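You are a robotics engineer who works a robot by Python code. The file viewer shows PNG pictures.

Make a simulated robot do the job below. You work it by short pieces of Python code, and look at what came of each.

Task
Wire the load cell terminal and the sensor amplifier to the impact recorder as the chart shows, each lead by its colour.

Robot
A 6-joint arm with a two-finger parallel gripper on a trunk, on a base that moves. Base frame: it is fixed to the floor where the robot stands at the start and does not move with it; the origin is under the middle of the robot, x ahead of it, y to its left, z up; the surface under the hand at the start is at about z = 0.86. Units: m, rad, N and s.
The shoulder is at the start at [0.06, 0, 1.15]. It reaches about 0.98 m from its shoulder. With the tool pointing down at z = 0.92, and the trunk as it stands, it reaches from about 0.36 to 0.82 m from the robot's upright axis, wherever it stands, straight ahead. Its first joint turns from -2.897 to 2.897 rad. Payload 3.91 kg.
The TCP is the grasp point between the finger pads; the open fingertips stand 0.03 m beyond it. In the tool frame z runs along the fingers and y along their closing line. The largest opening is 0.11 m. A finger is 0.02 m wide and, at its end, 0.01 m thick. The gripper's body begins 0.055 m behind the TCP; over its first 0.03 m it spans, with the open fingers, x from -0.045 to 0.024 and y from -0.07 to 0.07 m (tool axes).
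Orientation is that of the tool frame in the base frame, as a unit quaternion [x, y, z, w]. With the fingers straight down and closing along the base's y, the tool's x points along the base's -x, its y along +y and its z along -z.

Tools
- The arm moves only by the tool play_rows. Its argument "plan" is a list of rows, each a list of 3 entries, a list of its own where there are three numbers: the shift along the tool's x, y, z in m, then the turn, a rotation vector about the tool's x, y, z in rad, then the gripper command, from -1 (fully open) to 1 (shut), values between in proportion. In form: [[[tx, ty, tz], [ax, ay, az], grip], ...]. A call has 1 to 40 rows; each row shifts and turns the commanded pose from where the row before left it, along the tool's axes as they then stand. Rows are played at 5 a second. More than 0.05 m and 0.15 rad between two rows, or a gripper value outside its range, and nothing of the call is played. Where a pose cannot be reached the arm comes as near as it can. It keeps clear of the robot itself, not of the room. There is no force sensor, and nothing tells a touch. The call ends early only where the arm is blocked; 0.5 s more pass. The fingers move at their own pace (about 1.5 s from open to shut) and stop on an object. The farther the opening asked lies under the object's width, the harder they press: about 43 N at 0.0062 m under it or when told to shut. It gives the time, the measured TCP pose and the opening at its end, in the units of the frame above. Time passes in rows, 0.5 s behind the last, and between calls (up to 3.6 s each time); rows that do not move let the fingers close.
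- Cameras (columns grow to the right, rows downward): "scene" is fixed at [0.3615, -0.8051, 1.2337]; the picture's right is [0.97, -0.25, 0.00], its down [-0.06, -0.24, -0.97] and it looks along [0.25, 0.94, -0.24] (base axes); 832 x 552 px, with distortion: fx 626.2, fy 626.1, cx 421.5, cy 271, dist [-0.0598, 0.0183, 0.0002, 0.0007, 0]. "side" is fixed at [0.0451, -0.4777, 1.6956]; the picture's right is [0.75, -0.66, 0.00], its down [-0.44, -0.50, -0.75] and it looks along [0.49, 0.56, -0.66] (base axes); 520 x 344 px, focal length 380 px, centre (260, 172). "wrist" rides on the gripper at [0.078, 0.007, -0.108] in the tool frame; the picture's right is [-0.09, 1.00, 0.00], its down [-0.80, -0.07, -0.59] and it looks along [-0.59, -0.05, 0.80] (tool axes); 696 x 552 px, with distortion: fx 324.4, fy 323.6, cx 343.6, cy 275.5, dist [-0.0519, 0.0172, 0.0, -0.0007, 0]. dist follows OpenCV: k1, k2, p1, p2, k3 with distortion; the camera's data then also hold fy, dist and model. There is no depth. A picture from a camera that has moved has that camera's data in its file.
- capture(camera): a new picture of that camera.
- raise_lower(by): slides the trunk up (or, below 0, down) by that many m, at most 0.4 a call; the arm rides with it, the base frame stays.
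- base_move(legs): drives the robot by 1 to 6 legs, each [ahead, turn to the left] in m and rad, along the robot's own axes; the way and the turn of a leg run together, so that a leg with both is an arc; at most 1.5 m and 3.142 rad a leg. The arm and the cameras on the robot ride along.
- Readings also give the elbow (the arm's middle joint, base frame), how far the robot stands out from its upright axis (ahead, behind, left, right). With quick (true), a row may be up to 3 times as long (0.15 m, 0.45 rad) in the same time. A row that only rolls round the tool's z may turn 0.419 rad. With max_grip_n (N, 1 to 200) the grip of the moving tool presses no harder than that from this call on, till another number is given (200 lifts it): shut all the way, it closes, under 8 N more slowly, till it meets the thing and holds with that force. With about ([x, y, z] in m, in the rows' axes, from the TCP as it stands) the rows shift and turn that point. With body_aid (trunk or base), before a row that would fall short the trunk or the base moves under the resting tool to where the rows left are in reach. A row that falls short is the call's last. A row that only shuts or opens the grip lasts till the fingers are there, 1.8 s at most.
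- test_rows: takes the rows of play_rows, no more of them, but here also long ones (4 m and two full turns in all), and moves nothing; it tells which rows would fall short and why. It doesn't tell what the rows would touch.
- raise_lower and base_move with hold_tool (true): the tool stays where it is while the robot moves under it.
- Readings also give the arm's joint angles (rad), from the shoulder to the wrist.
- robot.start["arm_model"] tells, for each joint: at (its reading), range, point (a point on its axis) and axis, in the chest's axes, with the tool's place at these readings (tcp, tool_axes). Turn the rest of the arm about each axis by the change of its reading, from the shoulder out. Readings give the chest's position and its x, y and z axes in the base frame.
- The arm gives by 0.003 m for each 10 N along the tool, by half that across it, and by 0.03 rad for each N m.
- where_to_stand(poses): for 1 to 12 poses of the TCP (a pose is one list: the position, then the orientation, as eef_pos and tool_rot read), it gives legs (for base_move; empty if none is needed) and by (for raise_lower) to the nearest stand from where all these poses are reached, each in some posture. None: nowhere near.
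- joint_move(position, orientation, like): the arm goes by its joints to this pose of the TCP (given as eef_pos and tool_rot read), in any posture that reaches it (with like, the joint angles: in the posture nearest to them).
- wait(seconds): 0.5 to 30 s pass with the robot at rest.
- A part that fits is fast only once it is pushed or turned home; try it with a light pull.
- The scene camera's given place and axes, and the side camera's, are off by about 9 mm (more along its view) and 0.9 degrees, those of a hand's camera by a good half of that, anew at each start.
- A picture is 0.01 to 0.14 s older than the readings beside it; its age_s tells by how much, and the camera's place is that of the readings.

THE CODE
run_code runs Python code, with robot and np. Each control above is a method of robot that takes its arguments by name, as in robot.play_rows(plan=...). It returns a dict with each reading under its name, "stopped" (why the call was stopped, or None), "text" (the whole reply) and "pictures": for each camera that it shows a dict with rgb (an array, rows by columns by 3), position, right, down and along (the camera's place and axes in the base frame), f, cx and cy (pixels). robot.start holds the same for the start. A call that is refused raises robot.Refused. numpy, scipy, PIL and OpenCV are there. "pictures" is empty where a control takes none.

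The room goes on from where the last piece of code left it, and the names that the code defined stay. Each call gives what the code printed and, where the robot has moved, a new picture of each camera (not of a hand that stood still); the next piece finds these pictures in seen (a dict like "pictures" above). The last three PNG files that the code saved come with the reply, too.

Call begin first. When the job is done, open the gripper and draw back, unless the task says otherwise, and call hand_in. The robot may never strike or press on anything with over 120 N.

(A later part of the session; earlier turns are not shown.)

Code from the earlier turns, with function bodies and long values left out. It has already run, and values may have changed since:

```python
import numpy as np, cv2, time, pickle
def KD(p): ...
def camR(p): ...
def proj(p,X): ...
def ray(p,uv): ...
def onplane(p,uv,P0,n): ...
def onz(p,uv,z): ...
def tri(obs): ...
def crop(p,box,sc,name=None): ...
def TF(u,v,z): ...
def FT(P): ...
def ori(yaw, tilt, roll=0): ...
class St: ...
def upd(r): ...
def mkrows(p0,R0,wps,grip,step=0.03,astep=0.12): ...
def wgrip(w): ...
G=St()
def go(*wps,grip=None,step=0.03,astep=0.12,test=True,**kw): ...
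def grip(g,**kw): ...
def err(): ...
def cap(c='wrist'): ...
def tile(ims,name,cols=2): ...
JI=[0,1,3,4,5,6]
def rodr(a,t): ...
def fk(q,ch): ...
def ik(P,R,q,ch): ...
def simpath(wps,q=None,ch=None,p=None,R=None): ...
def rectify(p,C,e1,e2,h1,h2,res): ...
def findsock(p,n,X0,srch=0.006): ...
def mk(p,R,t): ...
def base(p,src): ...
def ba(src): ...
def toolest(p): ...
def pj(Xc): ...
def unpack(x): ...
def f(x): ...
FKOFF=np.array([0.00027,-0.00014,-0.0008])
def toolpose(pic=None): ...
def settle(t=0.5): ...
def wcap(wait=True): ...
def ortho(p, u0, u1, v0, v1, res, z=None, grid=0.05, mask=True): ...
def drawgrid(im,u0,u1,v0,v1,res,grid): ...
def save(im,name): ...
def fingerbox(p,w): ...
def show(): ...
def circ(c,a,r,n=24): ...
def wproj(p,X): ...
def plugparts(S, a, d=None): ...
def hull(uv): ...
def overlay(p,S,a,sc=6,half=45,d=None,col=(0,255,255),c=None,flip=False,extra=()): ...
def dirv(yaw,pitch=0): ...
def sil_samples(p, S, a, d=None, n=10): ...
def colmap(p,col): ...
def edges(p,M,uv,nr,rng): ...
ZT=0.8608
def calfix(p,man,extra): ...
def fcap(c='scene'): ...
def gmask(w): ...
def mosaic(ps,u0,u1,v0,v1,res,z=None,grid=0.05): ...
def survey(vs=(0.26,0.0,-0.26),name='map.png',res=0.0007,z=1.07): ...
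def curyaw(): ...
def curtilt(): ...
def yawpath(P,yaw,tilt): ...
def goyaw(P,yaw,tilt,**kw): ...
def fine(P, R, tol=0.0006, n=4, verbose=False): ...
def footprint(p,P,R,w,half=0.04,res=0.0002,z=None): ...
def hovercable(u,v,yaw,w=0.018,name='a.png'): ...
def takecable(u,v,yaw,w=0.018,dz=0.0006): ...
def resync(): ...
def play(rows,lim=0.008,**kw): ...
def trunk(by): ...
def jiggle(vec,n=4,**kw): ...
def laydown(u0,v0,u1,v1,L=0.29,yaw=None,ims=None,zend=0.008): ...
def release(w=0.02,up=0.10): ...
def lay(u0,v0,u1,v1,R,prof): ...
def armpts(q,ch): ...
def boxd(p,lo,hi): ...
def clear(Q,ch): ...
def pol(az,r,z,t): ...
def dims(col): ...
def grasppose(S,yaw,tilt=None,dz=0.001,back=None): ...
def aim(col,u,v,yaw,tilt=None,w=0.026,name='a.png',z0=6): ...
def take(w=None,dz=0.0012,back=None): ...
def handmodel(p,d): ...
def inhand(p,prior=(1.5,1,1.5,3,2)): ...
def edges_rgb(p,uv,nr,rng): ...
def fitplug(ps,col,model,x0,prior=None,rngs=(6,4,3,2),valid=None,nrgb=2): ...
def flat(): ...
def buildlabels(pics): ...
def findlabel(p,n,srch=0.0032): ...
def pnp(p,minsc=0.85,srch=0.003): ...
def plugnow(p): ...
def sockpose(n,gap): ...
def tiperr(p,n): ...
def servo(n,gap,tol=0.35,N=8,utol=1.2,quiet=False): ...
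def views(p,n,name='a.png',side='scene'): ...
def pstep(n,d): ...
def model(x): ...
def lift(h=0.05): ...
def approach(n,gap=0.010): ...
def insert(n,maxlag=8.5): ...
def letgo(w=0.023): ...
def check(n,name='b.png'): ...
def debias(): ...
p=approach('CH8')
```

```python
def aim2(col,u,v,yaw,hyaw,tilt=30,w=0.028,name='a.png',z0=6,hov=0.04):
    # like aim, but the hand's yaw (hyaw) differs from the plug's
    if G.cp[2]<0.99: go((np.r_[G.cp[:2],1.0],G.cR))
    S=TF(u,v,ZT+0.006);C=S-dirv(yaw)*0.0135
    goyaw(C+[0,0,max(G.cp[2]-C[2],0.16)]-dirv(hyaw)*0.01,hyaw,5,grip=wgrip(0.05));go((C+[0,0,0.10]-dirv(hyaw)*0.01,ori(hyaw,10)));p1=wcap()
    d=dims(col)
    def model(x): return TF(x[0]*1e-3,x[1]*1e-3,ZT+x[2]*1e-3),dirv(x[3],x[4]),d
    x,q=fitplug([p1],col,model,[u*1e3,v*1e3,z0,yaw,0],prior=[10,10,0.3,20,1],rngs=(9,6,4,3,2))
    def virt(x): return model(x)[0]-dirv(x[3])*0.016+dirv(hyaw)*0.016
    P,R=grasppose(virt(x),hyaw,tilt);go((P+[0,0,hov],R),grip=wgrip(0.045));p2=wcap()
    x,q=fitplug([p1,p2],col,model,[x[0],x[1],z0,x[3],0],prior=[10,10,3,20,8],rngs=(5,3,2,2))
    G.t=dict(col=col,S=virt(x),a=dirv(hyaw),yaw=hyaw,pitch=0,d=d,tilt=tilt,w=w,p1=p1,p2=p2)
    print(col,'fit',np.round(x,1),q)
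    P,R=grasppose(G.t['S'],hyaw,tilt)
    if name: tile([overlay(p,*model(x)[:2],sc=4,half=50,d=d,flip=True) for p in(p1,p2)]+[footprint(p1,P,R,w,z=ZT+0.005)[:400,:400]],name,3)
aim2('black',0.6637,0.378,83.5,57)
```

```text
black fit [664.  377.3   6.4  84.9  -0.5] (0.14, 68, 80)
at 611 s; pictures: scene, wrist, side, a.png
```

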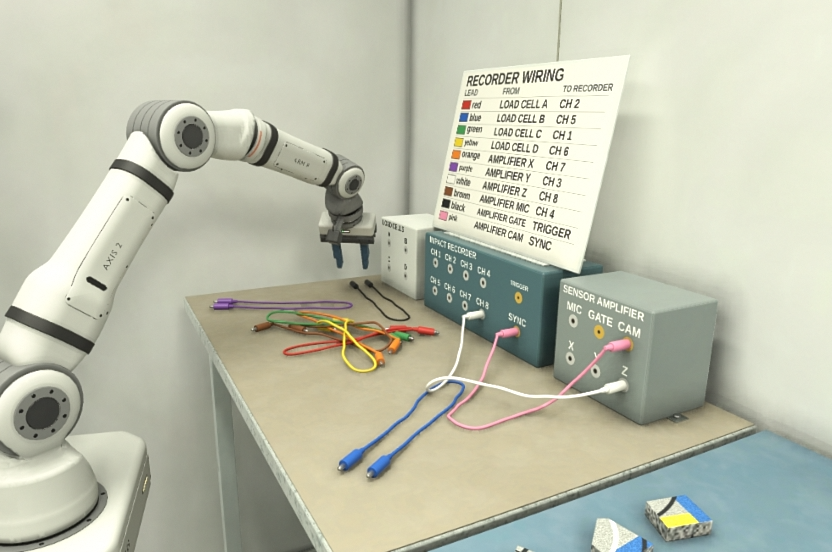

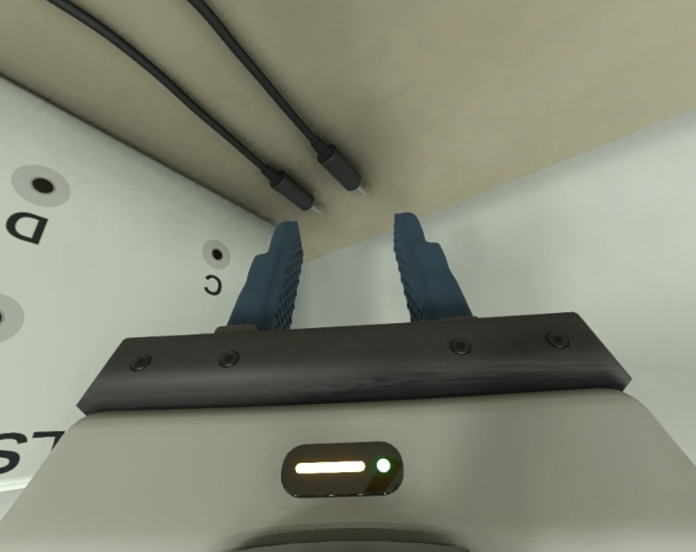

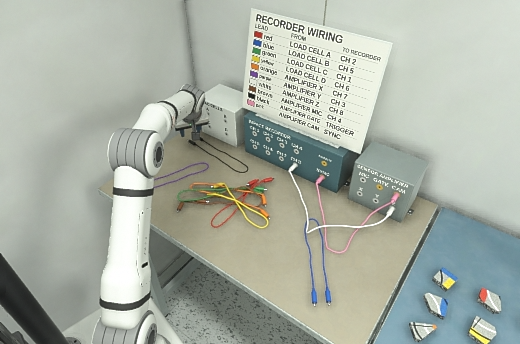

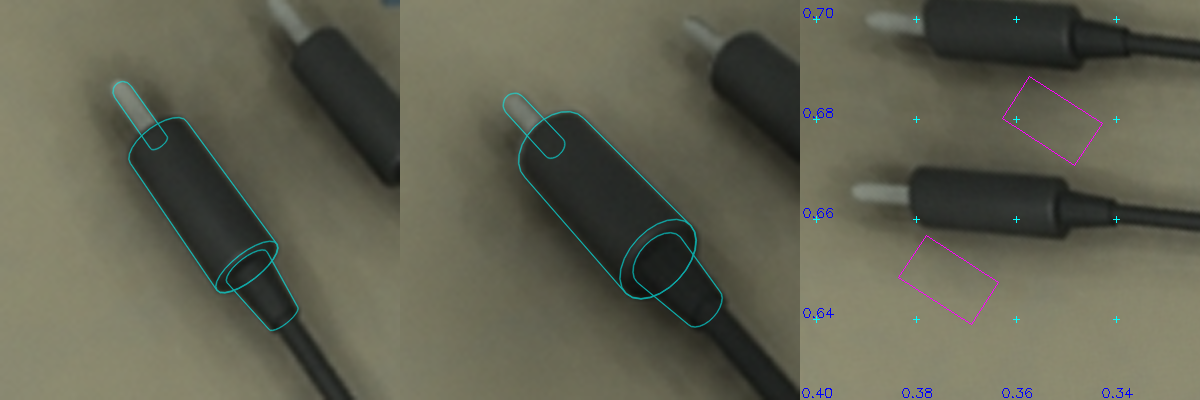

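```python
take();go((G.cp+TF(-0.01,0,0.025),G.cR),step=0.01)
def setdown(u,v,yaw,h=0.03):
    P,R=grasppose(TF(u,v,ZT+0.006),yaw,G.t['tilt'],dz=0.003)
    goyaw(P+[0,0,h],yaw,G.t['tilt'],step=0.015,astep=0.08);go((P,R),step=0.008);settle()
setdown(0.49,0.378,25)
```

```text
pos err [ 0.3  0.5 -0.7] width 0.0108 in hand [-12.3   0.   38. ] 30.1
at 626 s; pictures: scene, wrist, side
```

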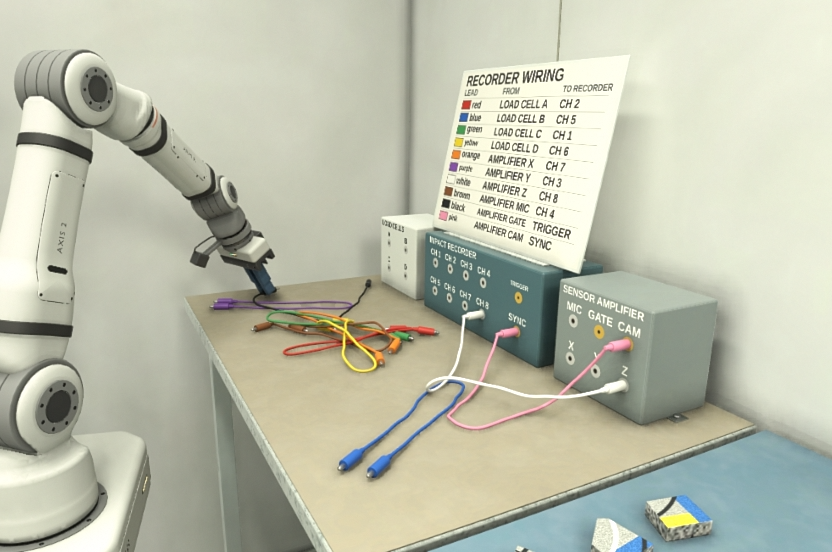

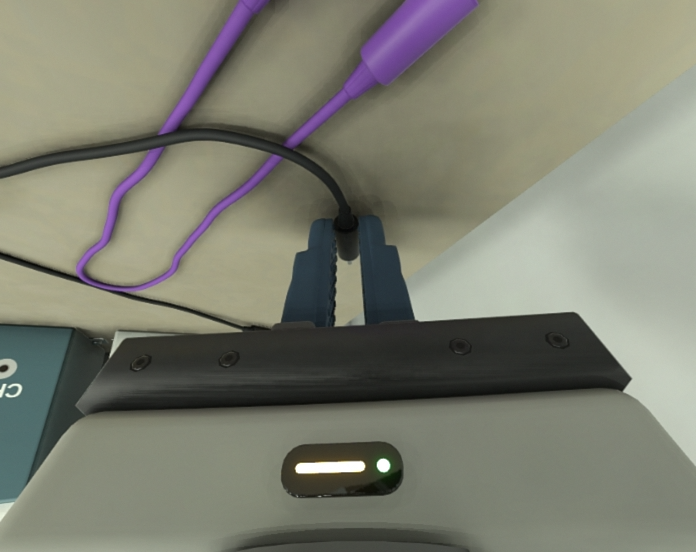

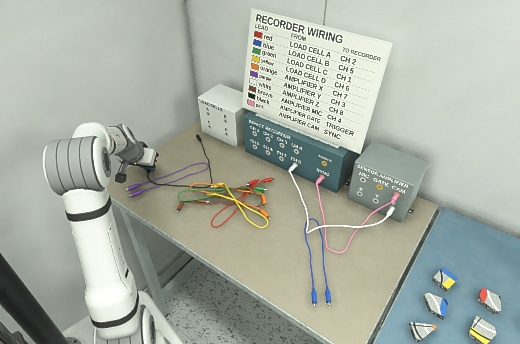

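```python
lib = r'''
def inhand_ax(p,along=3.0):
    t=G.t;m=handmodel(p,t['d']);pt=np.radians(t['pit0']);ax=np.array([-np.cos(pt),0,np.sin(pt)]);cr=np.array([np.sin(pt),0,np.cos(pt)])
    def X(y): return np.r_[t['h0']*1e3+ax*y[0]+cr*y[2]+np.array([0,y[1],0]),t['pit0']+y[3],y[4]]
    y,q=fitplug([p],t['col'],lambda y:m(X(y)),np.zeros(5),prior=(along,0.5,0.15,0.4,0.5),rngs=(5,3,2,2));return X(y),q,y
'''
open('lib18.py','w').write(lib); exec(lib)
p=lift(0.06);x,q,y=inhand_ax(p);print(x,q,y);t=G.t
tile([overlay(p,*handmodel(p,t['d'])(xx)[:2],sc=6,half=35,d=t['d'],flip=True) for xx in(x,t['x'])],'a.png')
goyaw(TF(0.53,0.31,1.20),25,30,step=0.02);trunk(0.27)
w=[(TF(0.53,0.28,1.35),ori(25,30)),(TF(0.53,0.25,1.47),ori(25,35))]
go(*w,step=0.02);settle(1);print(G.q)
```

```text
in hand loose [-14.    0.2  37.1  30.1  -0.6] (0.27, 24, 40) tight [-13.7   0.2  37.2  30.2  -0.1] 0.0108
[-15.7961   0.0702  39.9801  30.0249  -0.0696] (0.38, 22, 40) [ 3.9949  0.0702 -0.0294 -0.0606 -0.0696]
trunk [-0.0002, 0.0001, 1.1485] (array([1.3, 0.8, 3.1]), array([-8.5,  5.3, -2.6]))
[-0.749  0.077  0.     1.326 -0.044  1.136  0.087]
at 642 s; pictures: scene, wrist, side, a.png
```

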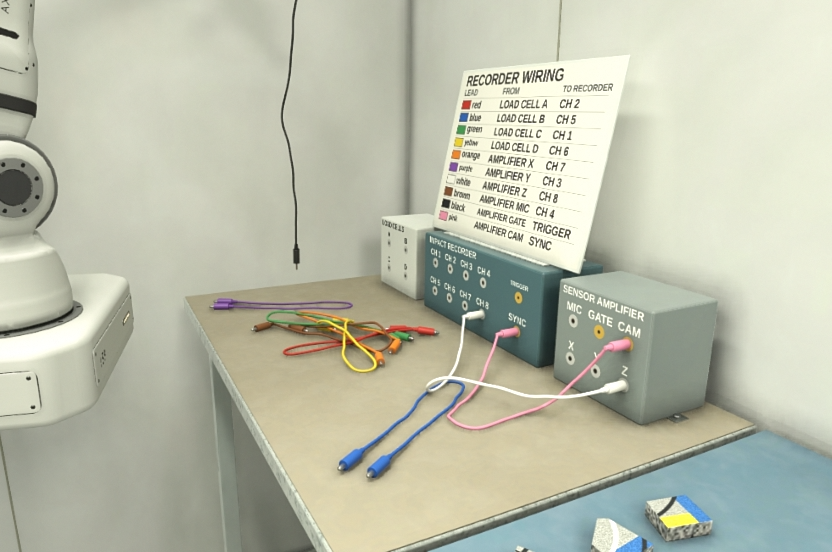

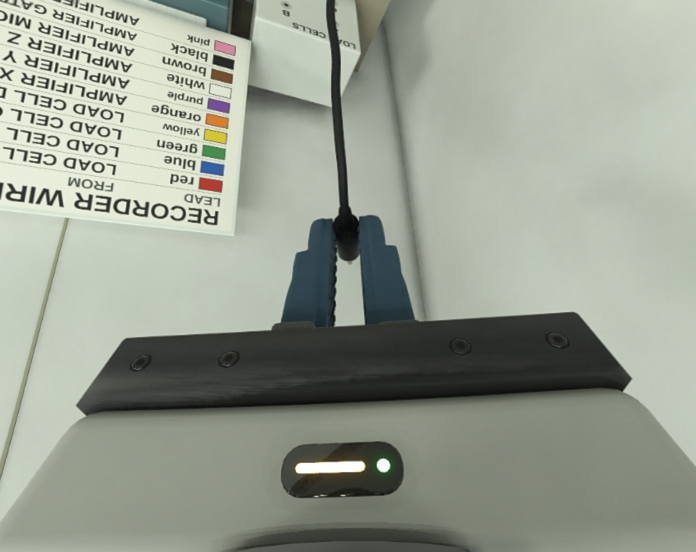

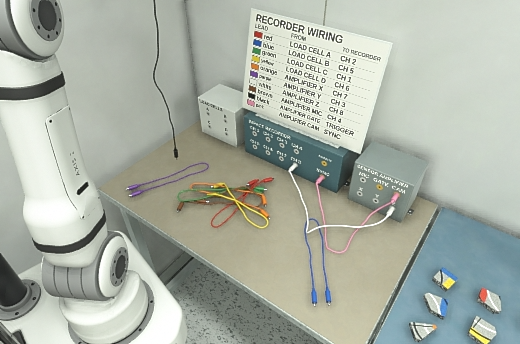

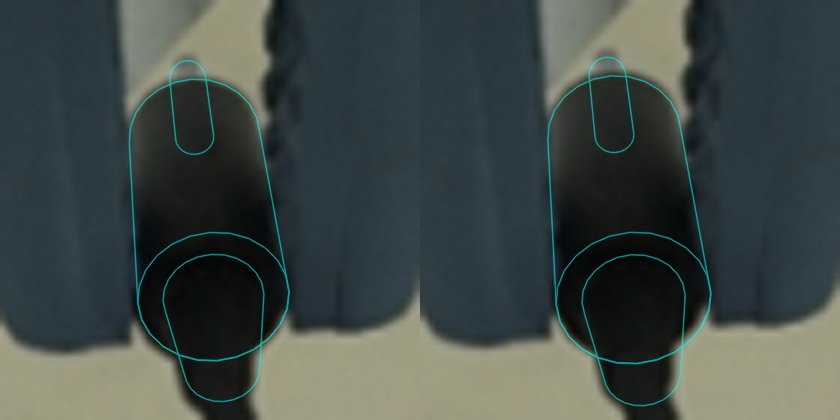

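```python
goyaw(TF(0.47,0.05,1.475),0,30,step=0.015,astep=0.05);goyaw(TF(0.42,-0.11,1.46),-10,25,step=0.012,astep=0.05);settle(4)
R=G.cR
go((TF(0.42,-0.11,1.41),R),(TF(0.44,-0.125,1.38),R),(TF(0.47,-0.16,1.33),R),(TF(0.50,-0.20,1.27),R),step=0.01);settle()
trunk(-0.2)
goyaw(TF(0.55,-0.25,1.16),-20,30,step=0.012);trunk(-0.07)
goyaw(TF(0.60,-0.22,1.05),-28,30,step=0.012);settle()
```

```text
trunk [0.0002, -0.0002, 0.9509] (array([3.2, 1.1, 4.7]), array([ 0.7,  5.1, -2.7]))
trunk [0.0009, 0.0013, 0.8818] (array([ 1.2, -1. ,  3.9]), array([ 0.7,  4.7, -8.2]))
at 677 s; pictures: scene, wrist, side
```

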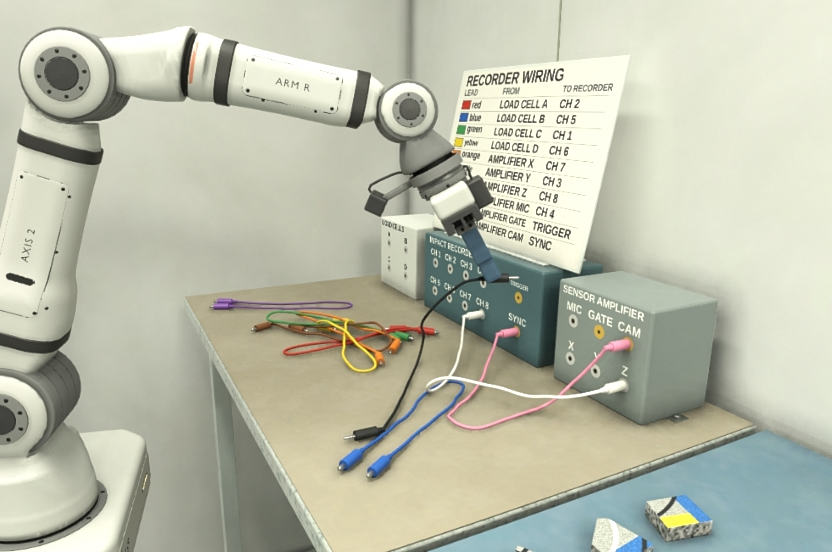

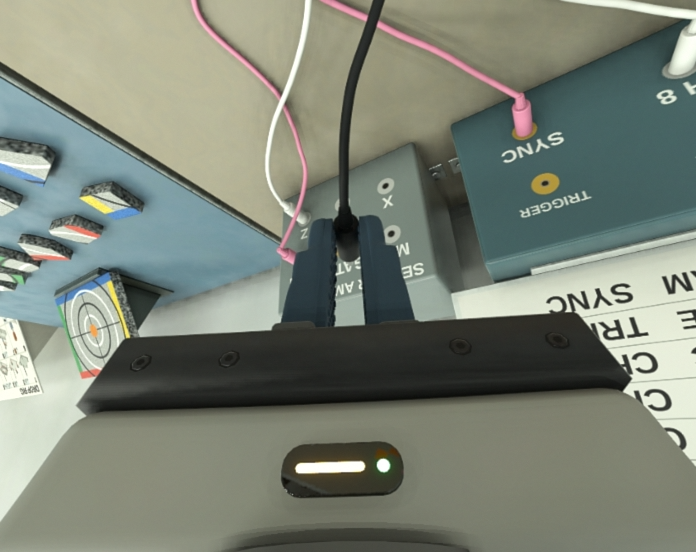

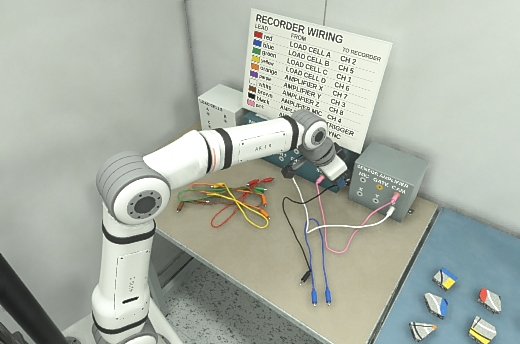

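```python
p=pnp(wcap());s_=fcap();print(p['nob'],p['dx'])
t=G.t;m=handmodel(p,t['d'])
xa=np.array([-15.8,0.1,40.0,30.0,-0.1]);xb=t['x']
c=wproj(s_,m(xb)[0]-m(xb)[1]*0.012)[0]
tile([overlay(s_,*m(xx)[:2],sc=10,half=30,d=t['d'],c=c) for xx in(xa,xb)],'a.png')
```

```text
6 [-0.1758 -0.5231  1.6409 -0.0631 -0.0634 -0.4329]
at 677 s; pictures: scene, wrist, side, a.png
```

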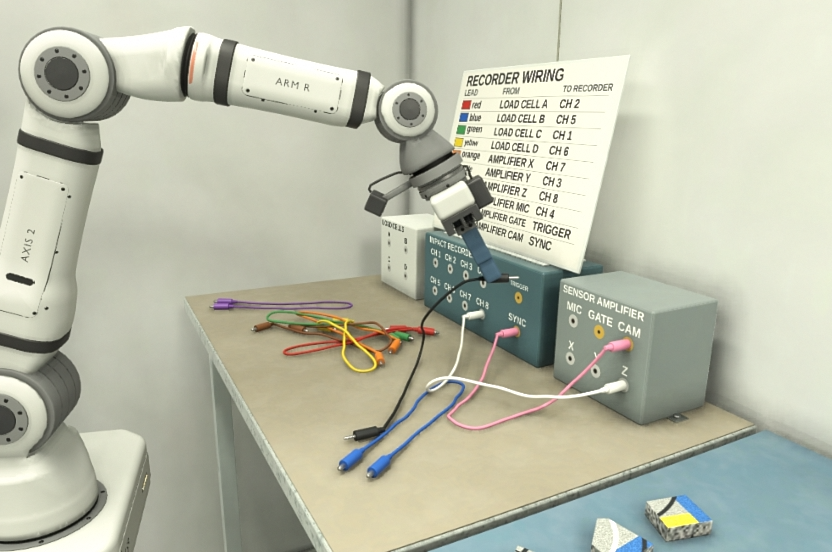

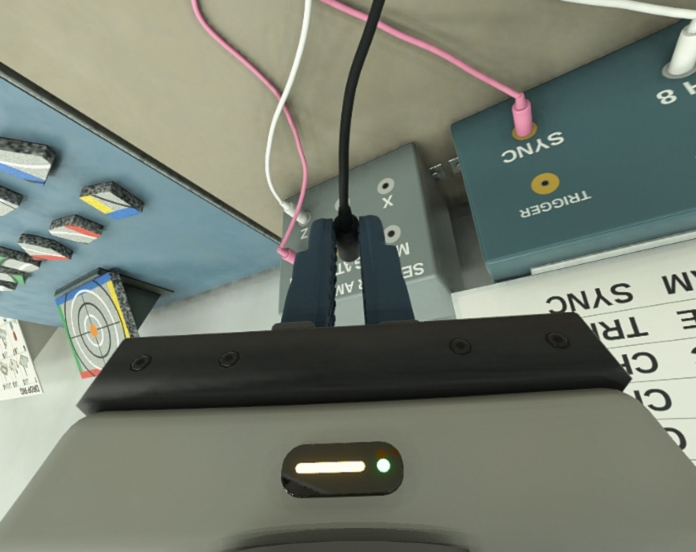

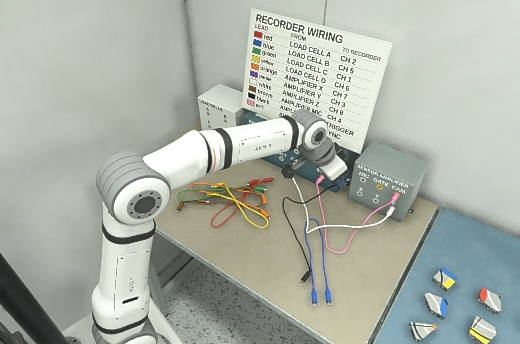

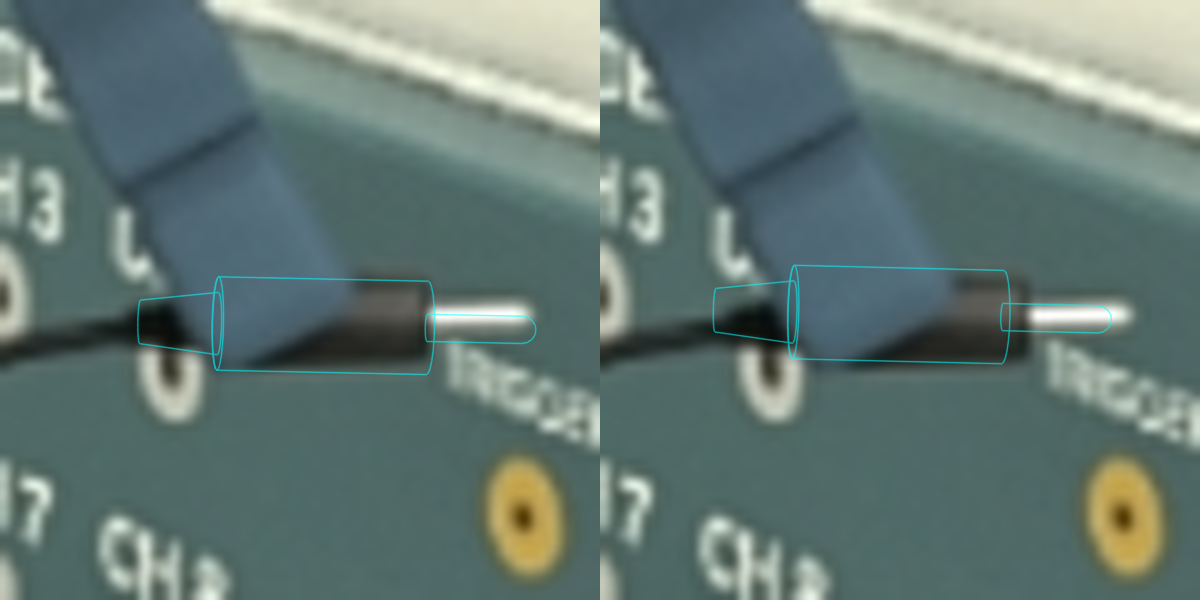

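```python
lib = r'''
def calchest(n=2):
    for i in range(n):
        p=pnp(wcap(False));Pf=fk(G.q[JI],[0,0,0.88+G.dz])[0]+FKOFF
        if p['nob']>=5: G.dz+=(p['P']-Pf)[2]
    print('chest z',round(0.88+G.dz,4),p['nob'],np.round(p['dx'],1))
def sidefit(p,s_,x0,prior=(2,0.7,2,4,0.7),name='a.png'):
    t=G.t;m=handmodel(p,t['d'])
    def valid(q,uv,kd):
        if q is p: return np.ones(len(uv))
        sg=np.sign((q['position']-p['P'])@p['R'][:,1])
        pts=np.array([[x,sg*(0.0055+y),z] for x in(-.0115,.0115) for y in(0,0.011) for z in(-0.03,0.0315)])
        h=hull(wproj(q,p['P']+pts@p['R'].T))
        return np.array([cv2.pointPolygonTest(h,(float(a),float(b)),True)<-0.7 for a,b in uv])*1.5
    x,q=fitplug([p,s_],t['col'],m,x0,prior=prior,rngs=(2,),valid=valid,nrgb=3)
    if name: tile([overlay(p,*m(x)[:2],sc=7,half=35,d=t['d'],flip=True),overlay(s_,*m(x)[:2],sc=10,half=25,d=t['d'])],name)
    return x,q
'''
open('lib19.py','w').write(lib); exec(lib)
calchest(3)
p=pnp(wcap(False));s_=fcap();print(sidefit(p,s_,[-16.3,0.1,39.2,28,-0.1]))
```

```text
chest z 0.8835 6 [-0.2 -0.5 -0.  -0.1  0.3 -0.3]
(array([-16.0565,   0.1858,  38.772 ,  27.0058,  -0.222 ]), (0.29, 42, 80))
at 677 s; pictures: a.png
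```

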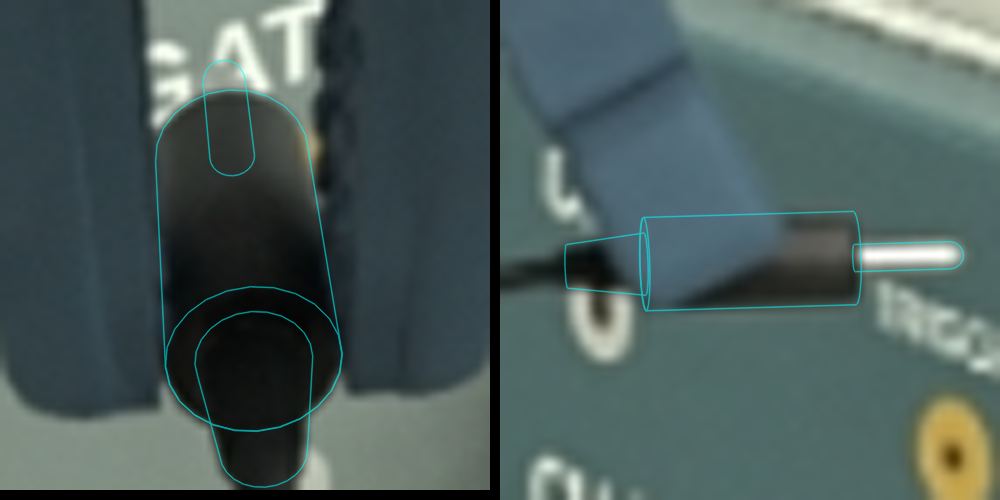

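```python
def sethand(x):
    t=G.t;t['x']=np.array(x,float);t['h0']=t['x'][:3]*1e-3;t['pit0']=t['x'][3];t['xl']=inhand(wcap(False))[0]
sethand([-16.06,0.19,38.77,27.3,-0.2])
goyaw(TF(0.64,-0.14,1.01),0,28,step=0.015,astep=0.08)
p=approach('TRIG');views(p,'TRIG')
insert('TRIG');letgo();check('TRIG');calchest(1)
```

```text
loose [-16.1   0.1  39.   26.8  -0.5] (0.32, 27, 40) change [-0.  -0.   0.2 -0.1 -0.1] 0.0108
servo TRIG it 2 tip [-10.73   0.43   0.26] axis deg [ 0.2 -0.3] marks 17 0.12
servo TRIG it 3 tip [-2.24  0.14 -0.08] axis deg [ 0.1 -0.3] marks 16 0.12
lateral [-0.1 -0.5] loose [-0.  -0.2  0.2 -0.1 -0.5]
depth/lag -0.2/1.0 2.7/1.0 5.0/1.8 7.7/2.1 8.5/2.8 9.4/3.3 9.5/4.8 12.2/3.5 12.3/5.0 14.2/4.6 14.2/6.1 14.2/0.0 14.1/-1.9 14.1/3.0 14.1/0.0 held True
check TRIG black [-0.3  0.   0.  -0.1  0.7] (0.09, 35, 40) 11
chest z 0.8827 11 [-0.2 -0.8 -1.   0.7  0.  -0.2]
at 703 s; pictures: scene, wrist, side, a.png, b.png
```

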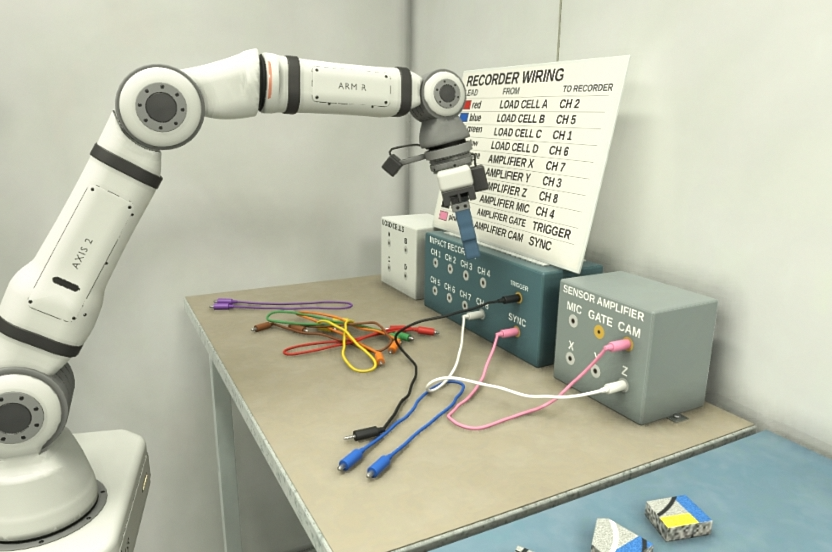

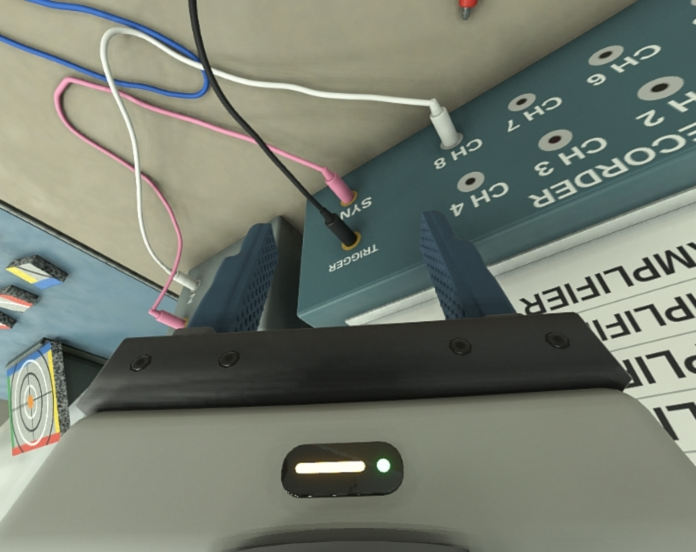

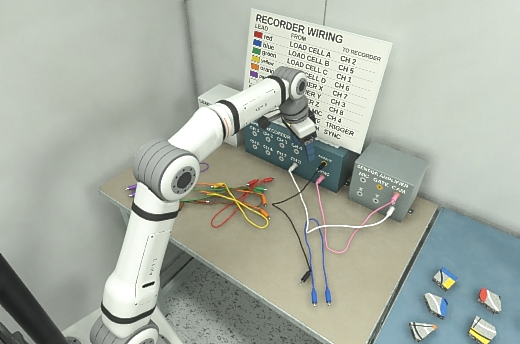

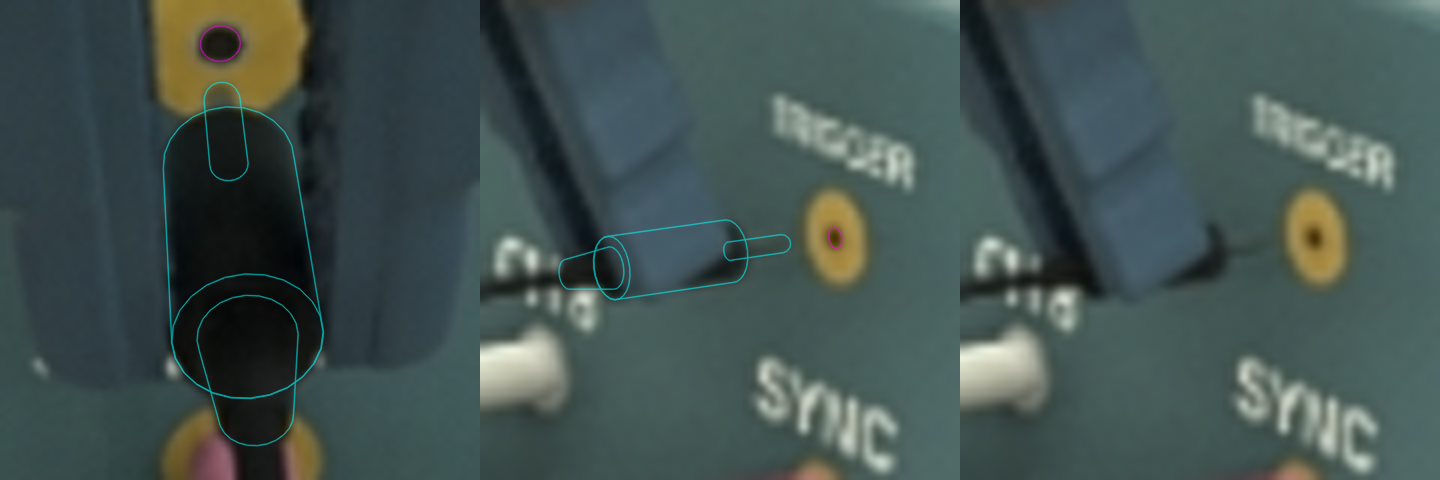

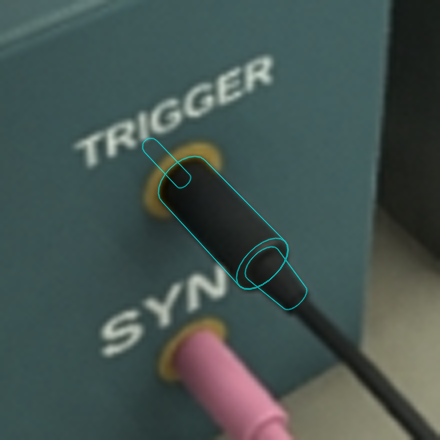

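```python
settle();G.cp=toolpose()[0]
hovercable(0.505,-0.076,0);
```

```text
at 707 s; pictures: scene, wrist, side, a.png
```

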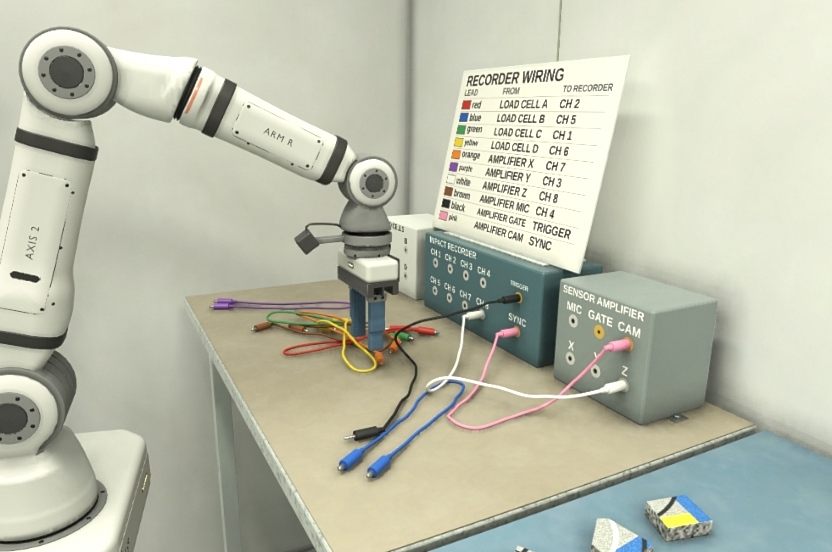

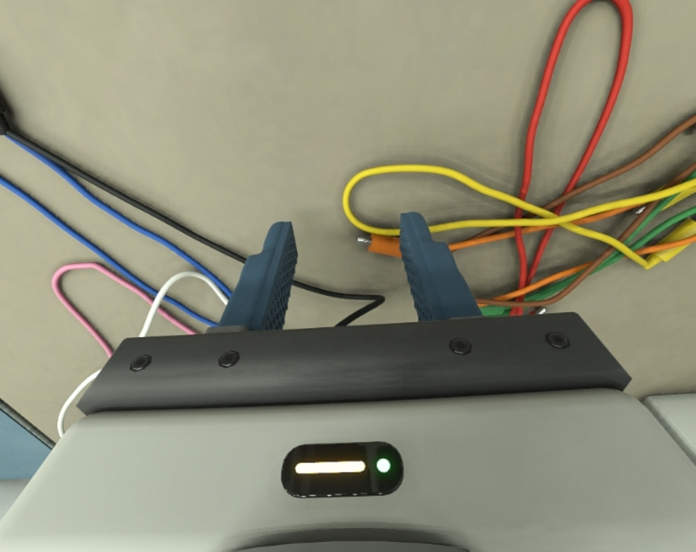

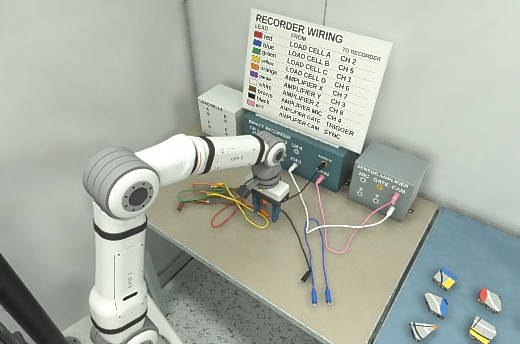

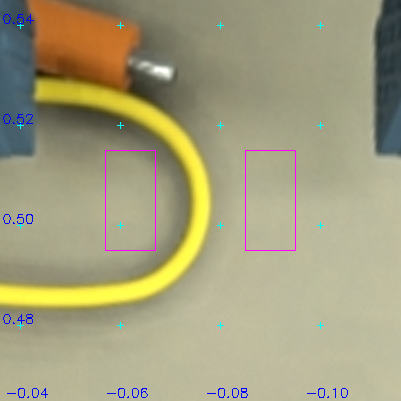

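```python
takecable(0.504,-0.0755,0,w=0.016,dz=0.001)
R=G.cR;ims=[]
go((TF(0.504,-0.075,ZT+0.08),R),(TF(0.51,-0.05,ZT+0.17),R),(TF(0.515,0.0,ZT+0.25),R),step=0.012);settle();ims.append(crop(cap('scene'),(220,130,520,420),2))
go((TF(0.52,0.06,ZT+0.31),R),(TF(0.52,0.10,ZT+0.35),R),step=0.012);settle();ims.append(crop(cap('scene'),(220,130,520,420),2));print(G.w)
tile(ims,'a.png')
```

```text
pos err [0.3 0.2 0.1]
width 0.0028
0.0028
at 728 s; pictures: scene, wrist, side, a.png
```

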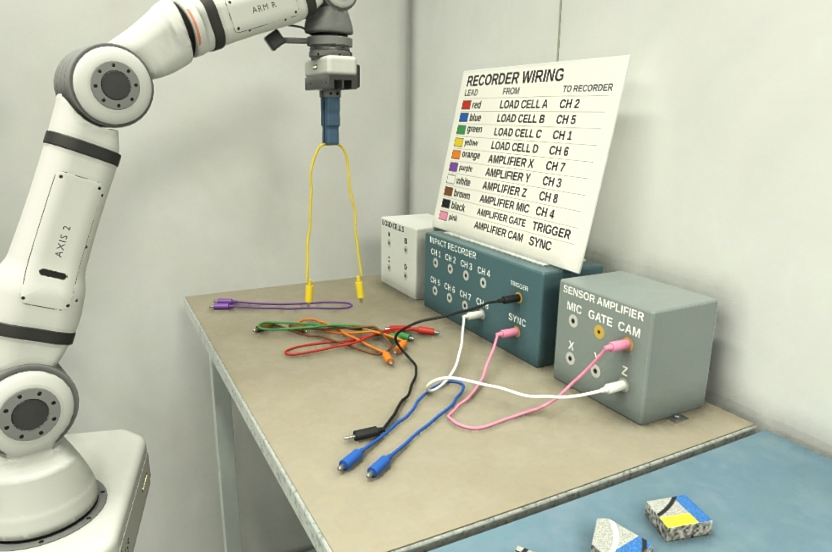

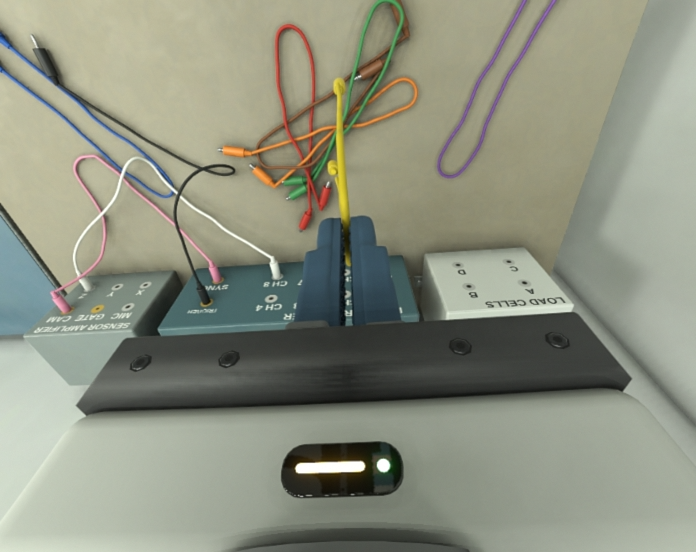

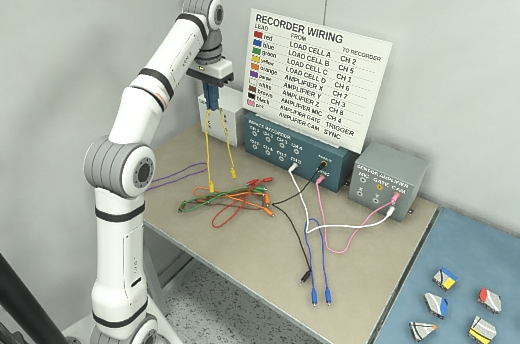

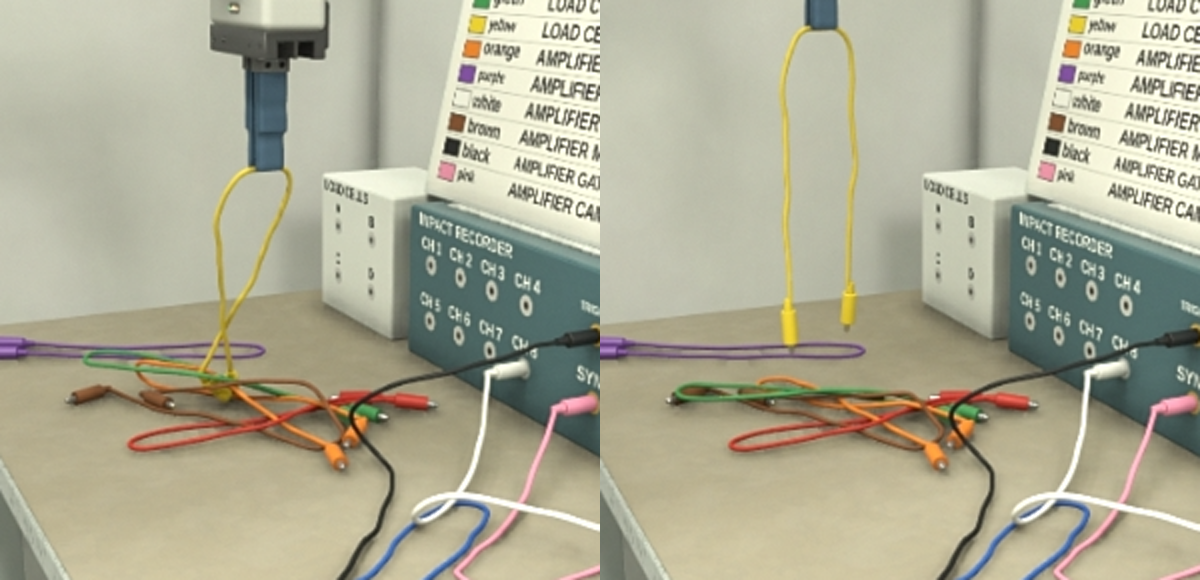

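```python
PROF=[(0.025,0.262),(0.06,0.245),(0.11,0.222),(0.16,0.19),(0.20,0.145),(0.235,0.09),(0.255,0.04),(0.263,0.012)]
goyaw(TF(0.55,0.14,ZT+0.34),35,0,step=0.012,astep=0.06)
goyaw(TF(0.655,0.165,ZT+0.325),72,12,step=0.012,astep=0.06);settle(3)
def lay2(u0,v0,u1,v1,yaw,prof,t0=0):
    d=np.array([u1-u0,v1-v0]);d/=np.linalg.norm(d)
    go(*[(TF(u0+d[0]*s_,v0+d[1]*s_,ZT+0.03+h),ori(yaw,t0*max(0,1-s_/0.1))) for s_,h in prof],step=0.012);settle()
lay2(0.655,0.165,0.41,0.245,72,PROF,12)
```

```text
Traceback (most recent call last):
  File "code74", line 4, in <module>
    goyaw(TF(0.655,0.165,ZT+0.325),72,12,step=0.012,astep=0.06);settle(3)
    ~~~~~^^^^^^^^^^^^^^^^^^^^^^^^^^^^^^^^^^^^^^^^^^^^^^^^^^^^^^
RuntimeError: would fall short: row 10, 11, 12 (row 10: joint 5 at its end (1 is at the shoulder); short by 0.005 m and 0.035 rad; the last pose is in reach with the trunk moved by 0.15 m; with body_aid the robot looks for a place from which the rows are in reach)
at 736 s; pictures: scene, wrist, side
```

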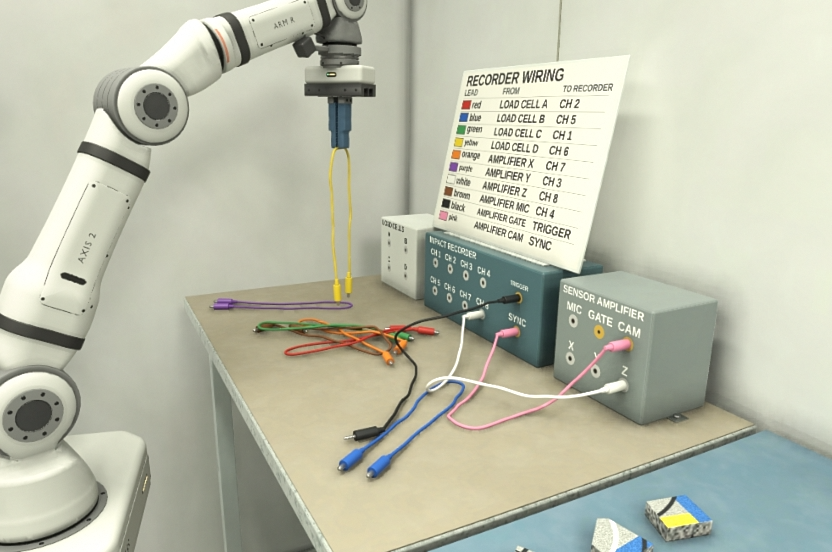

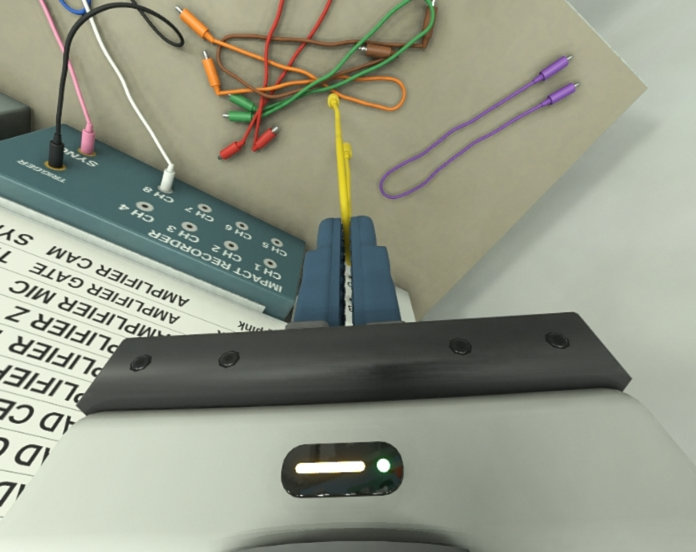

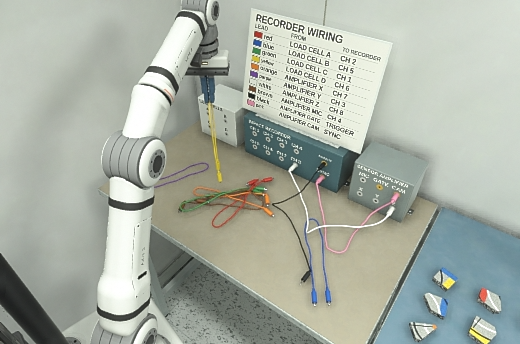

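```python
def tipgo(u,v,h,R): return (TF(u,v,ZT+h)-R@[0,0,0.03],R)
R=ori(72,0,-25)
go(tipgo(0.655,0.165,0.297,R),step=0.012,astep=0.05);settle(3)
def lay2(u0,v0,u1,v1,R,prof):
    d=np.array([u1-u0,v1-v0]);d/=np.linalg.norm(d)
    go(*[tipgo(u0+d[0]*s_,v0+d[1]*s_,h,R) for s_,h in prof],step=0.012);settle()
lay2(0.655,0.165,0.41,0.245,R,PROF[:-1]+[(0.26,0.018)]);print(G.q)
```

```text
[-1.079  0.049  0.     2.138 -0.538  0.848 -0.07 ]
at 758 s; pictures: scene, wrist, side
```

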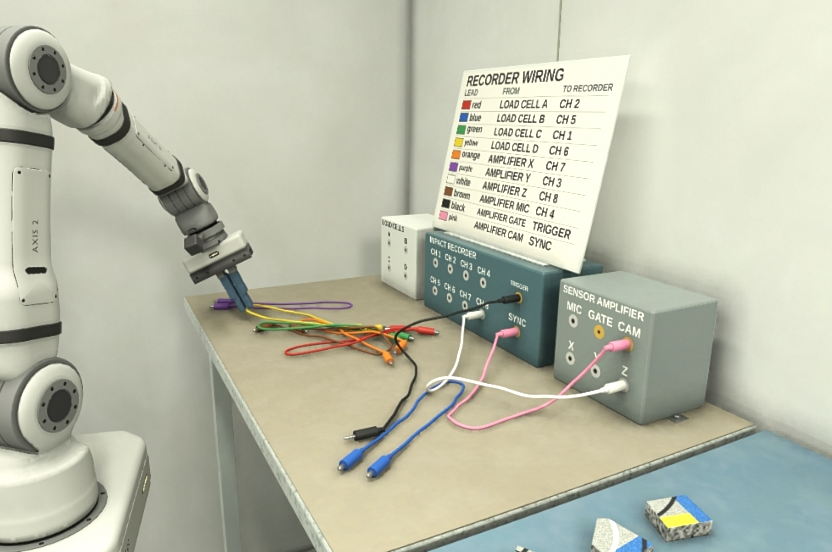

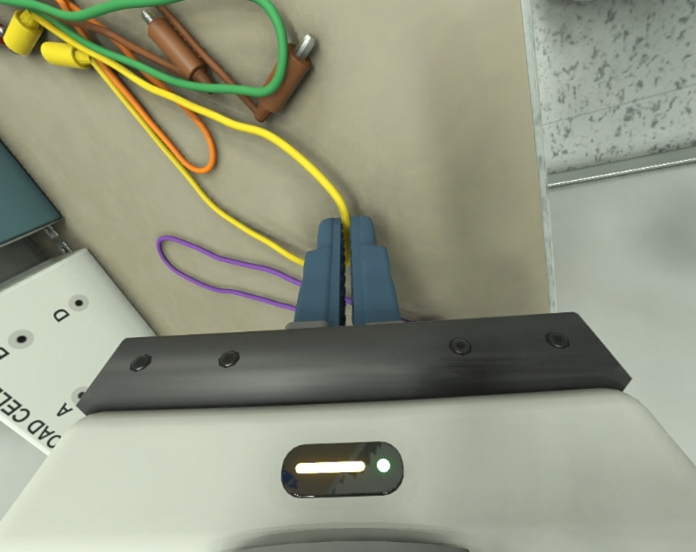

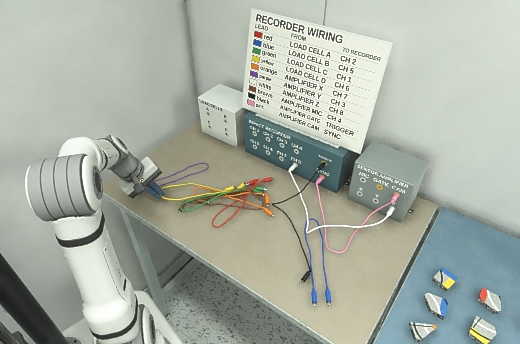

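```python
release(0.016)
go((G.cp+TF(0.04,0,0.04),ori(60,0)))
survey(vs=(0.24,0.02),res=0.0006);
```

```text
at 771 s; pictures: scene, wrist, side, map.png
```

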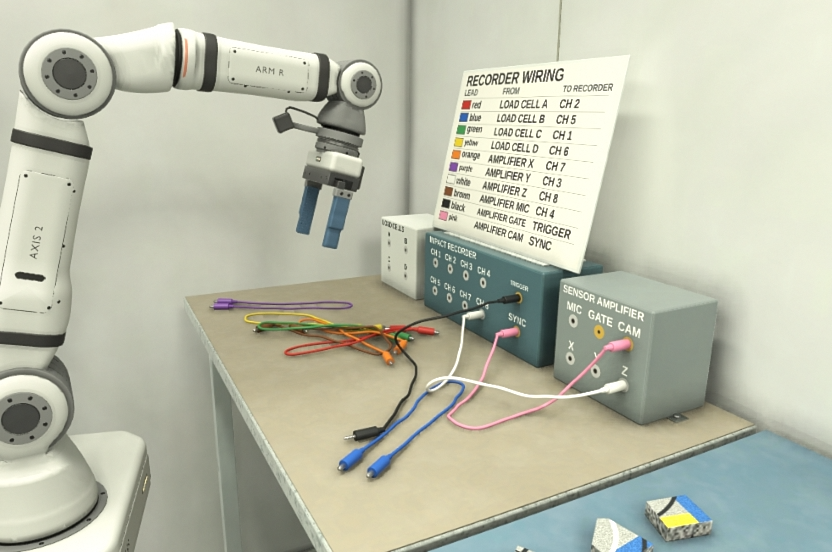

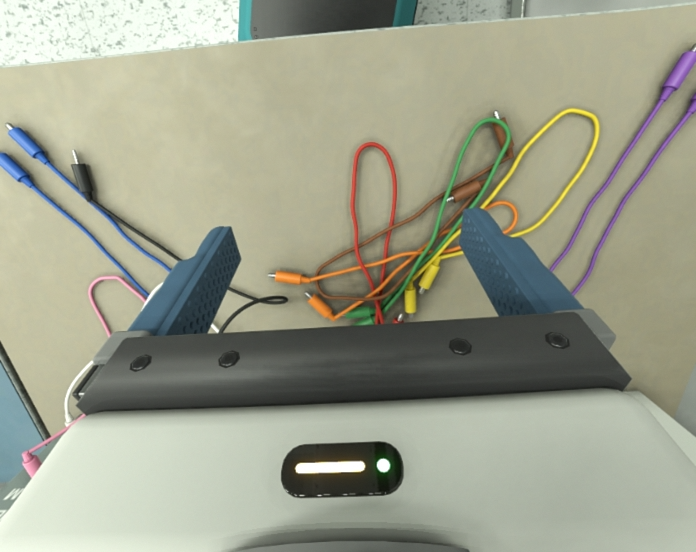

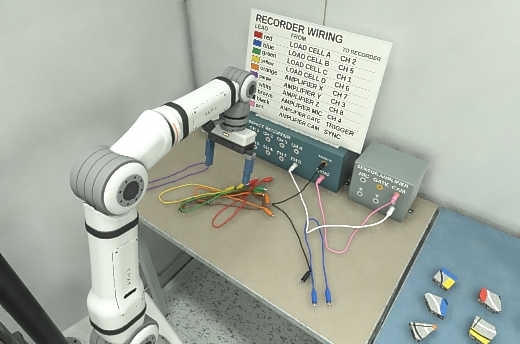

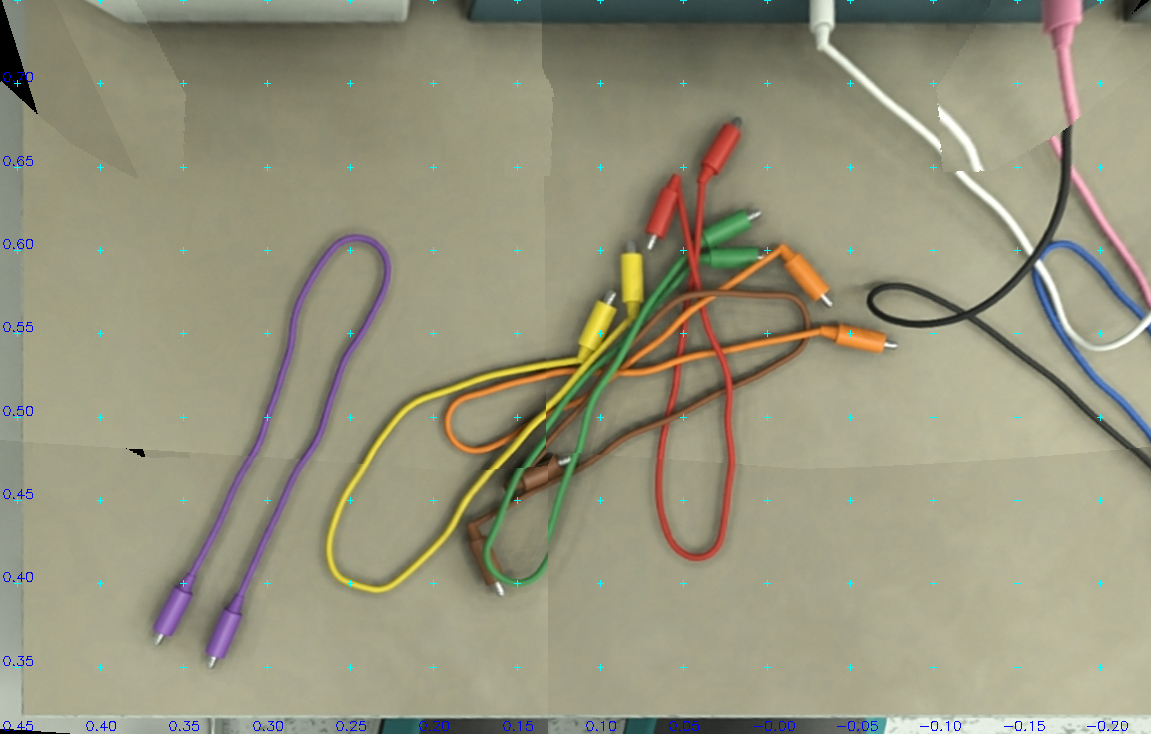

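```python
hovercable(0.492,0.227,-32,name='b.png')
takecable(0.492,0.227,-32,w=0.018,dz=0.001)
R=ori(-32,0)
go((TF(0.497,0.235,ZT+0.06),R),(TF(0.55,0.285,ZT+0.06),ori(-20,0)),(TF(0.565,0.295,ZT+0.041),ori(-20,0)),step=0.01);settle()
```

```text
pos err [0.4 0.2 0.3]
width 0.0023
at 789 s; pictures: scene, wrist, side, b.png
```

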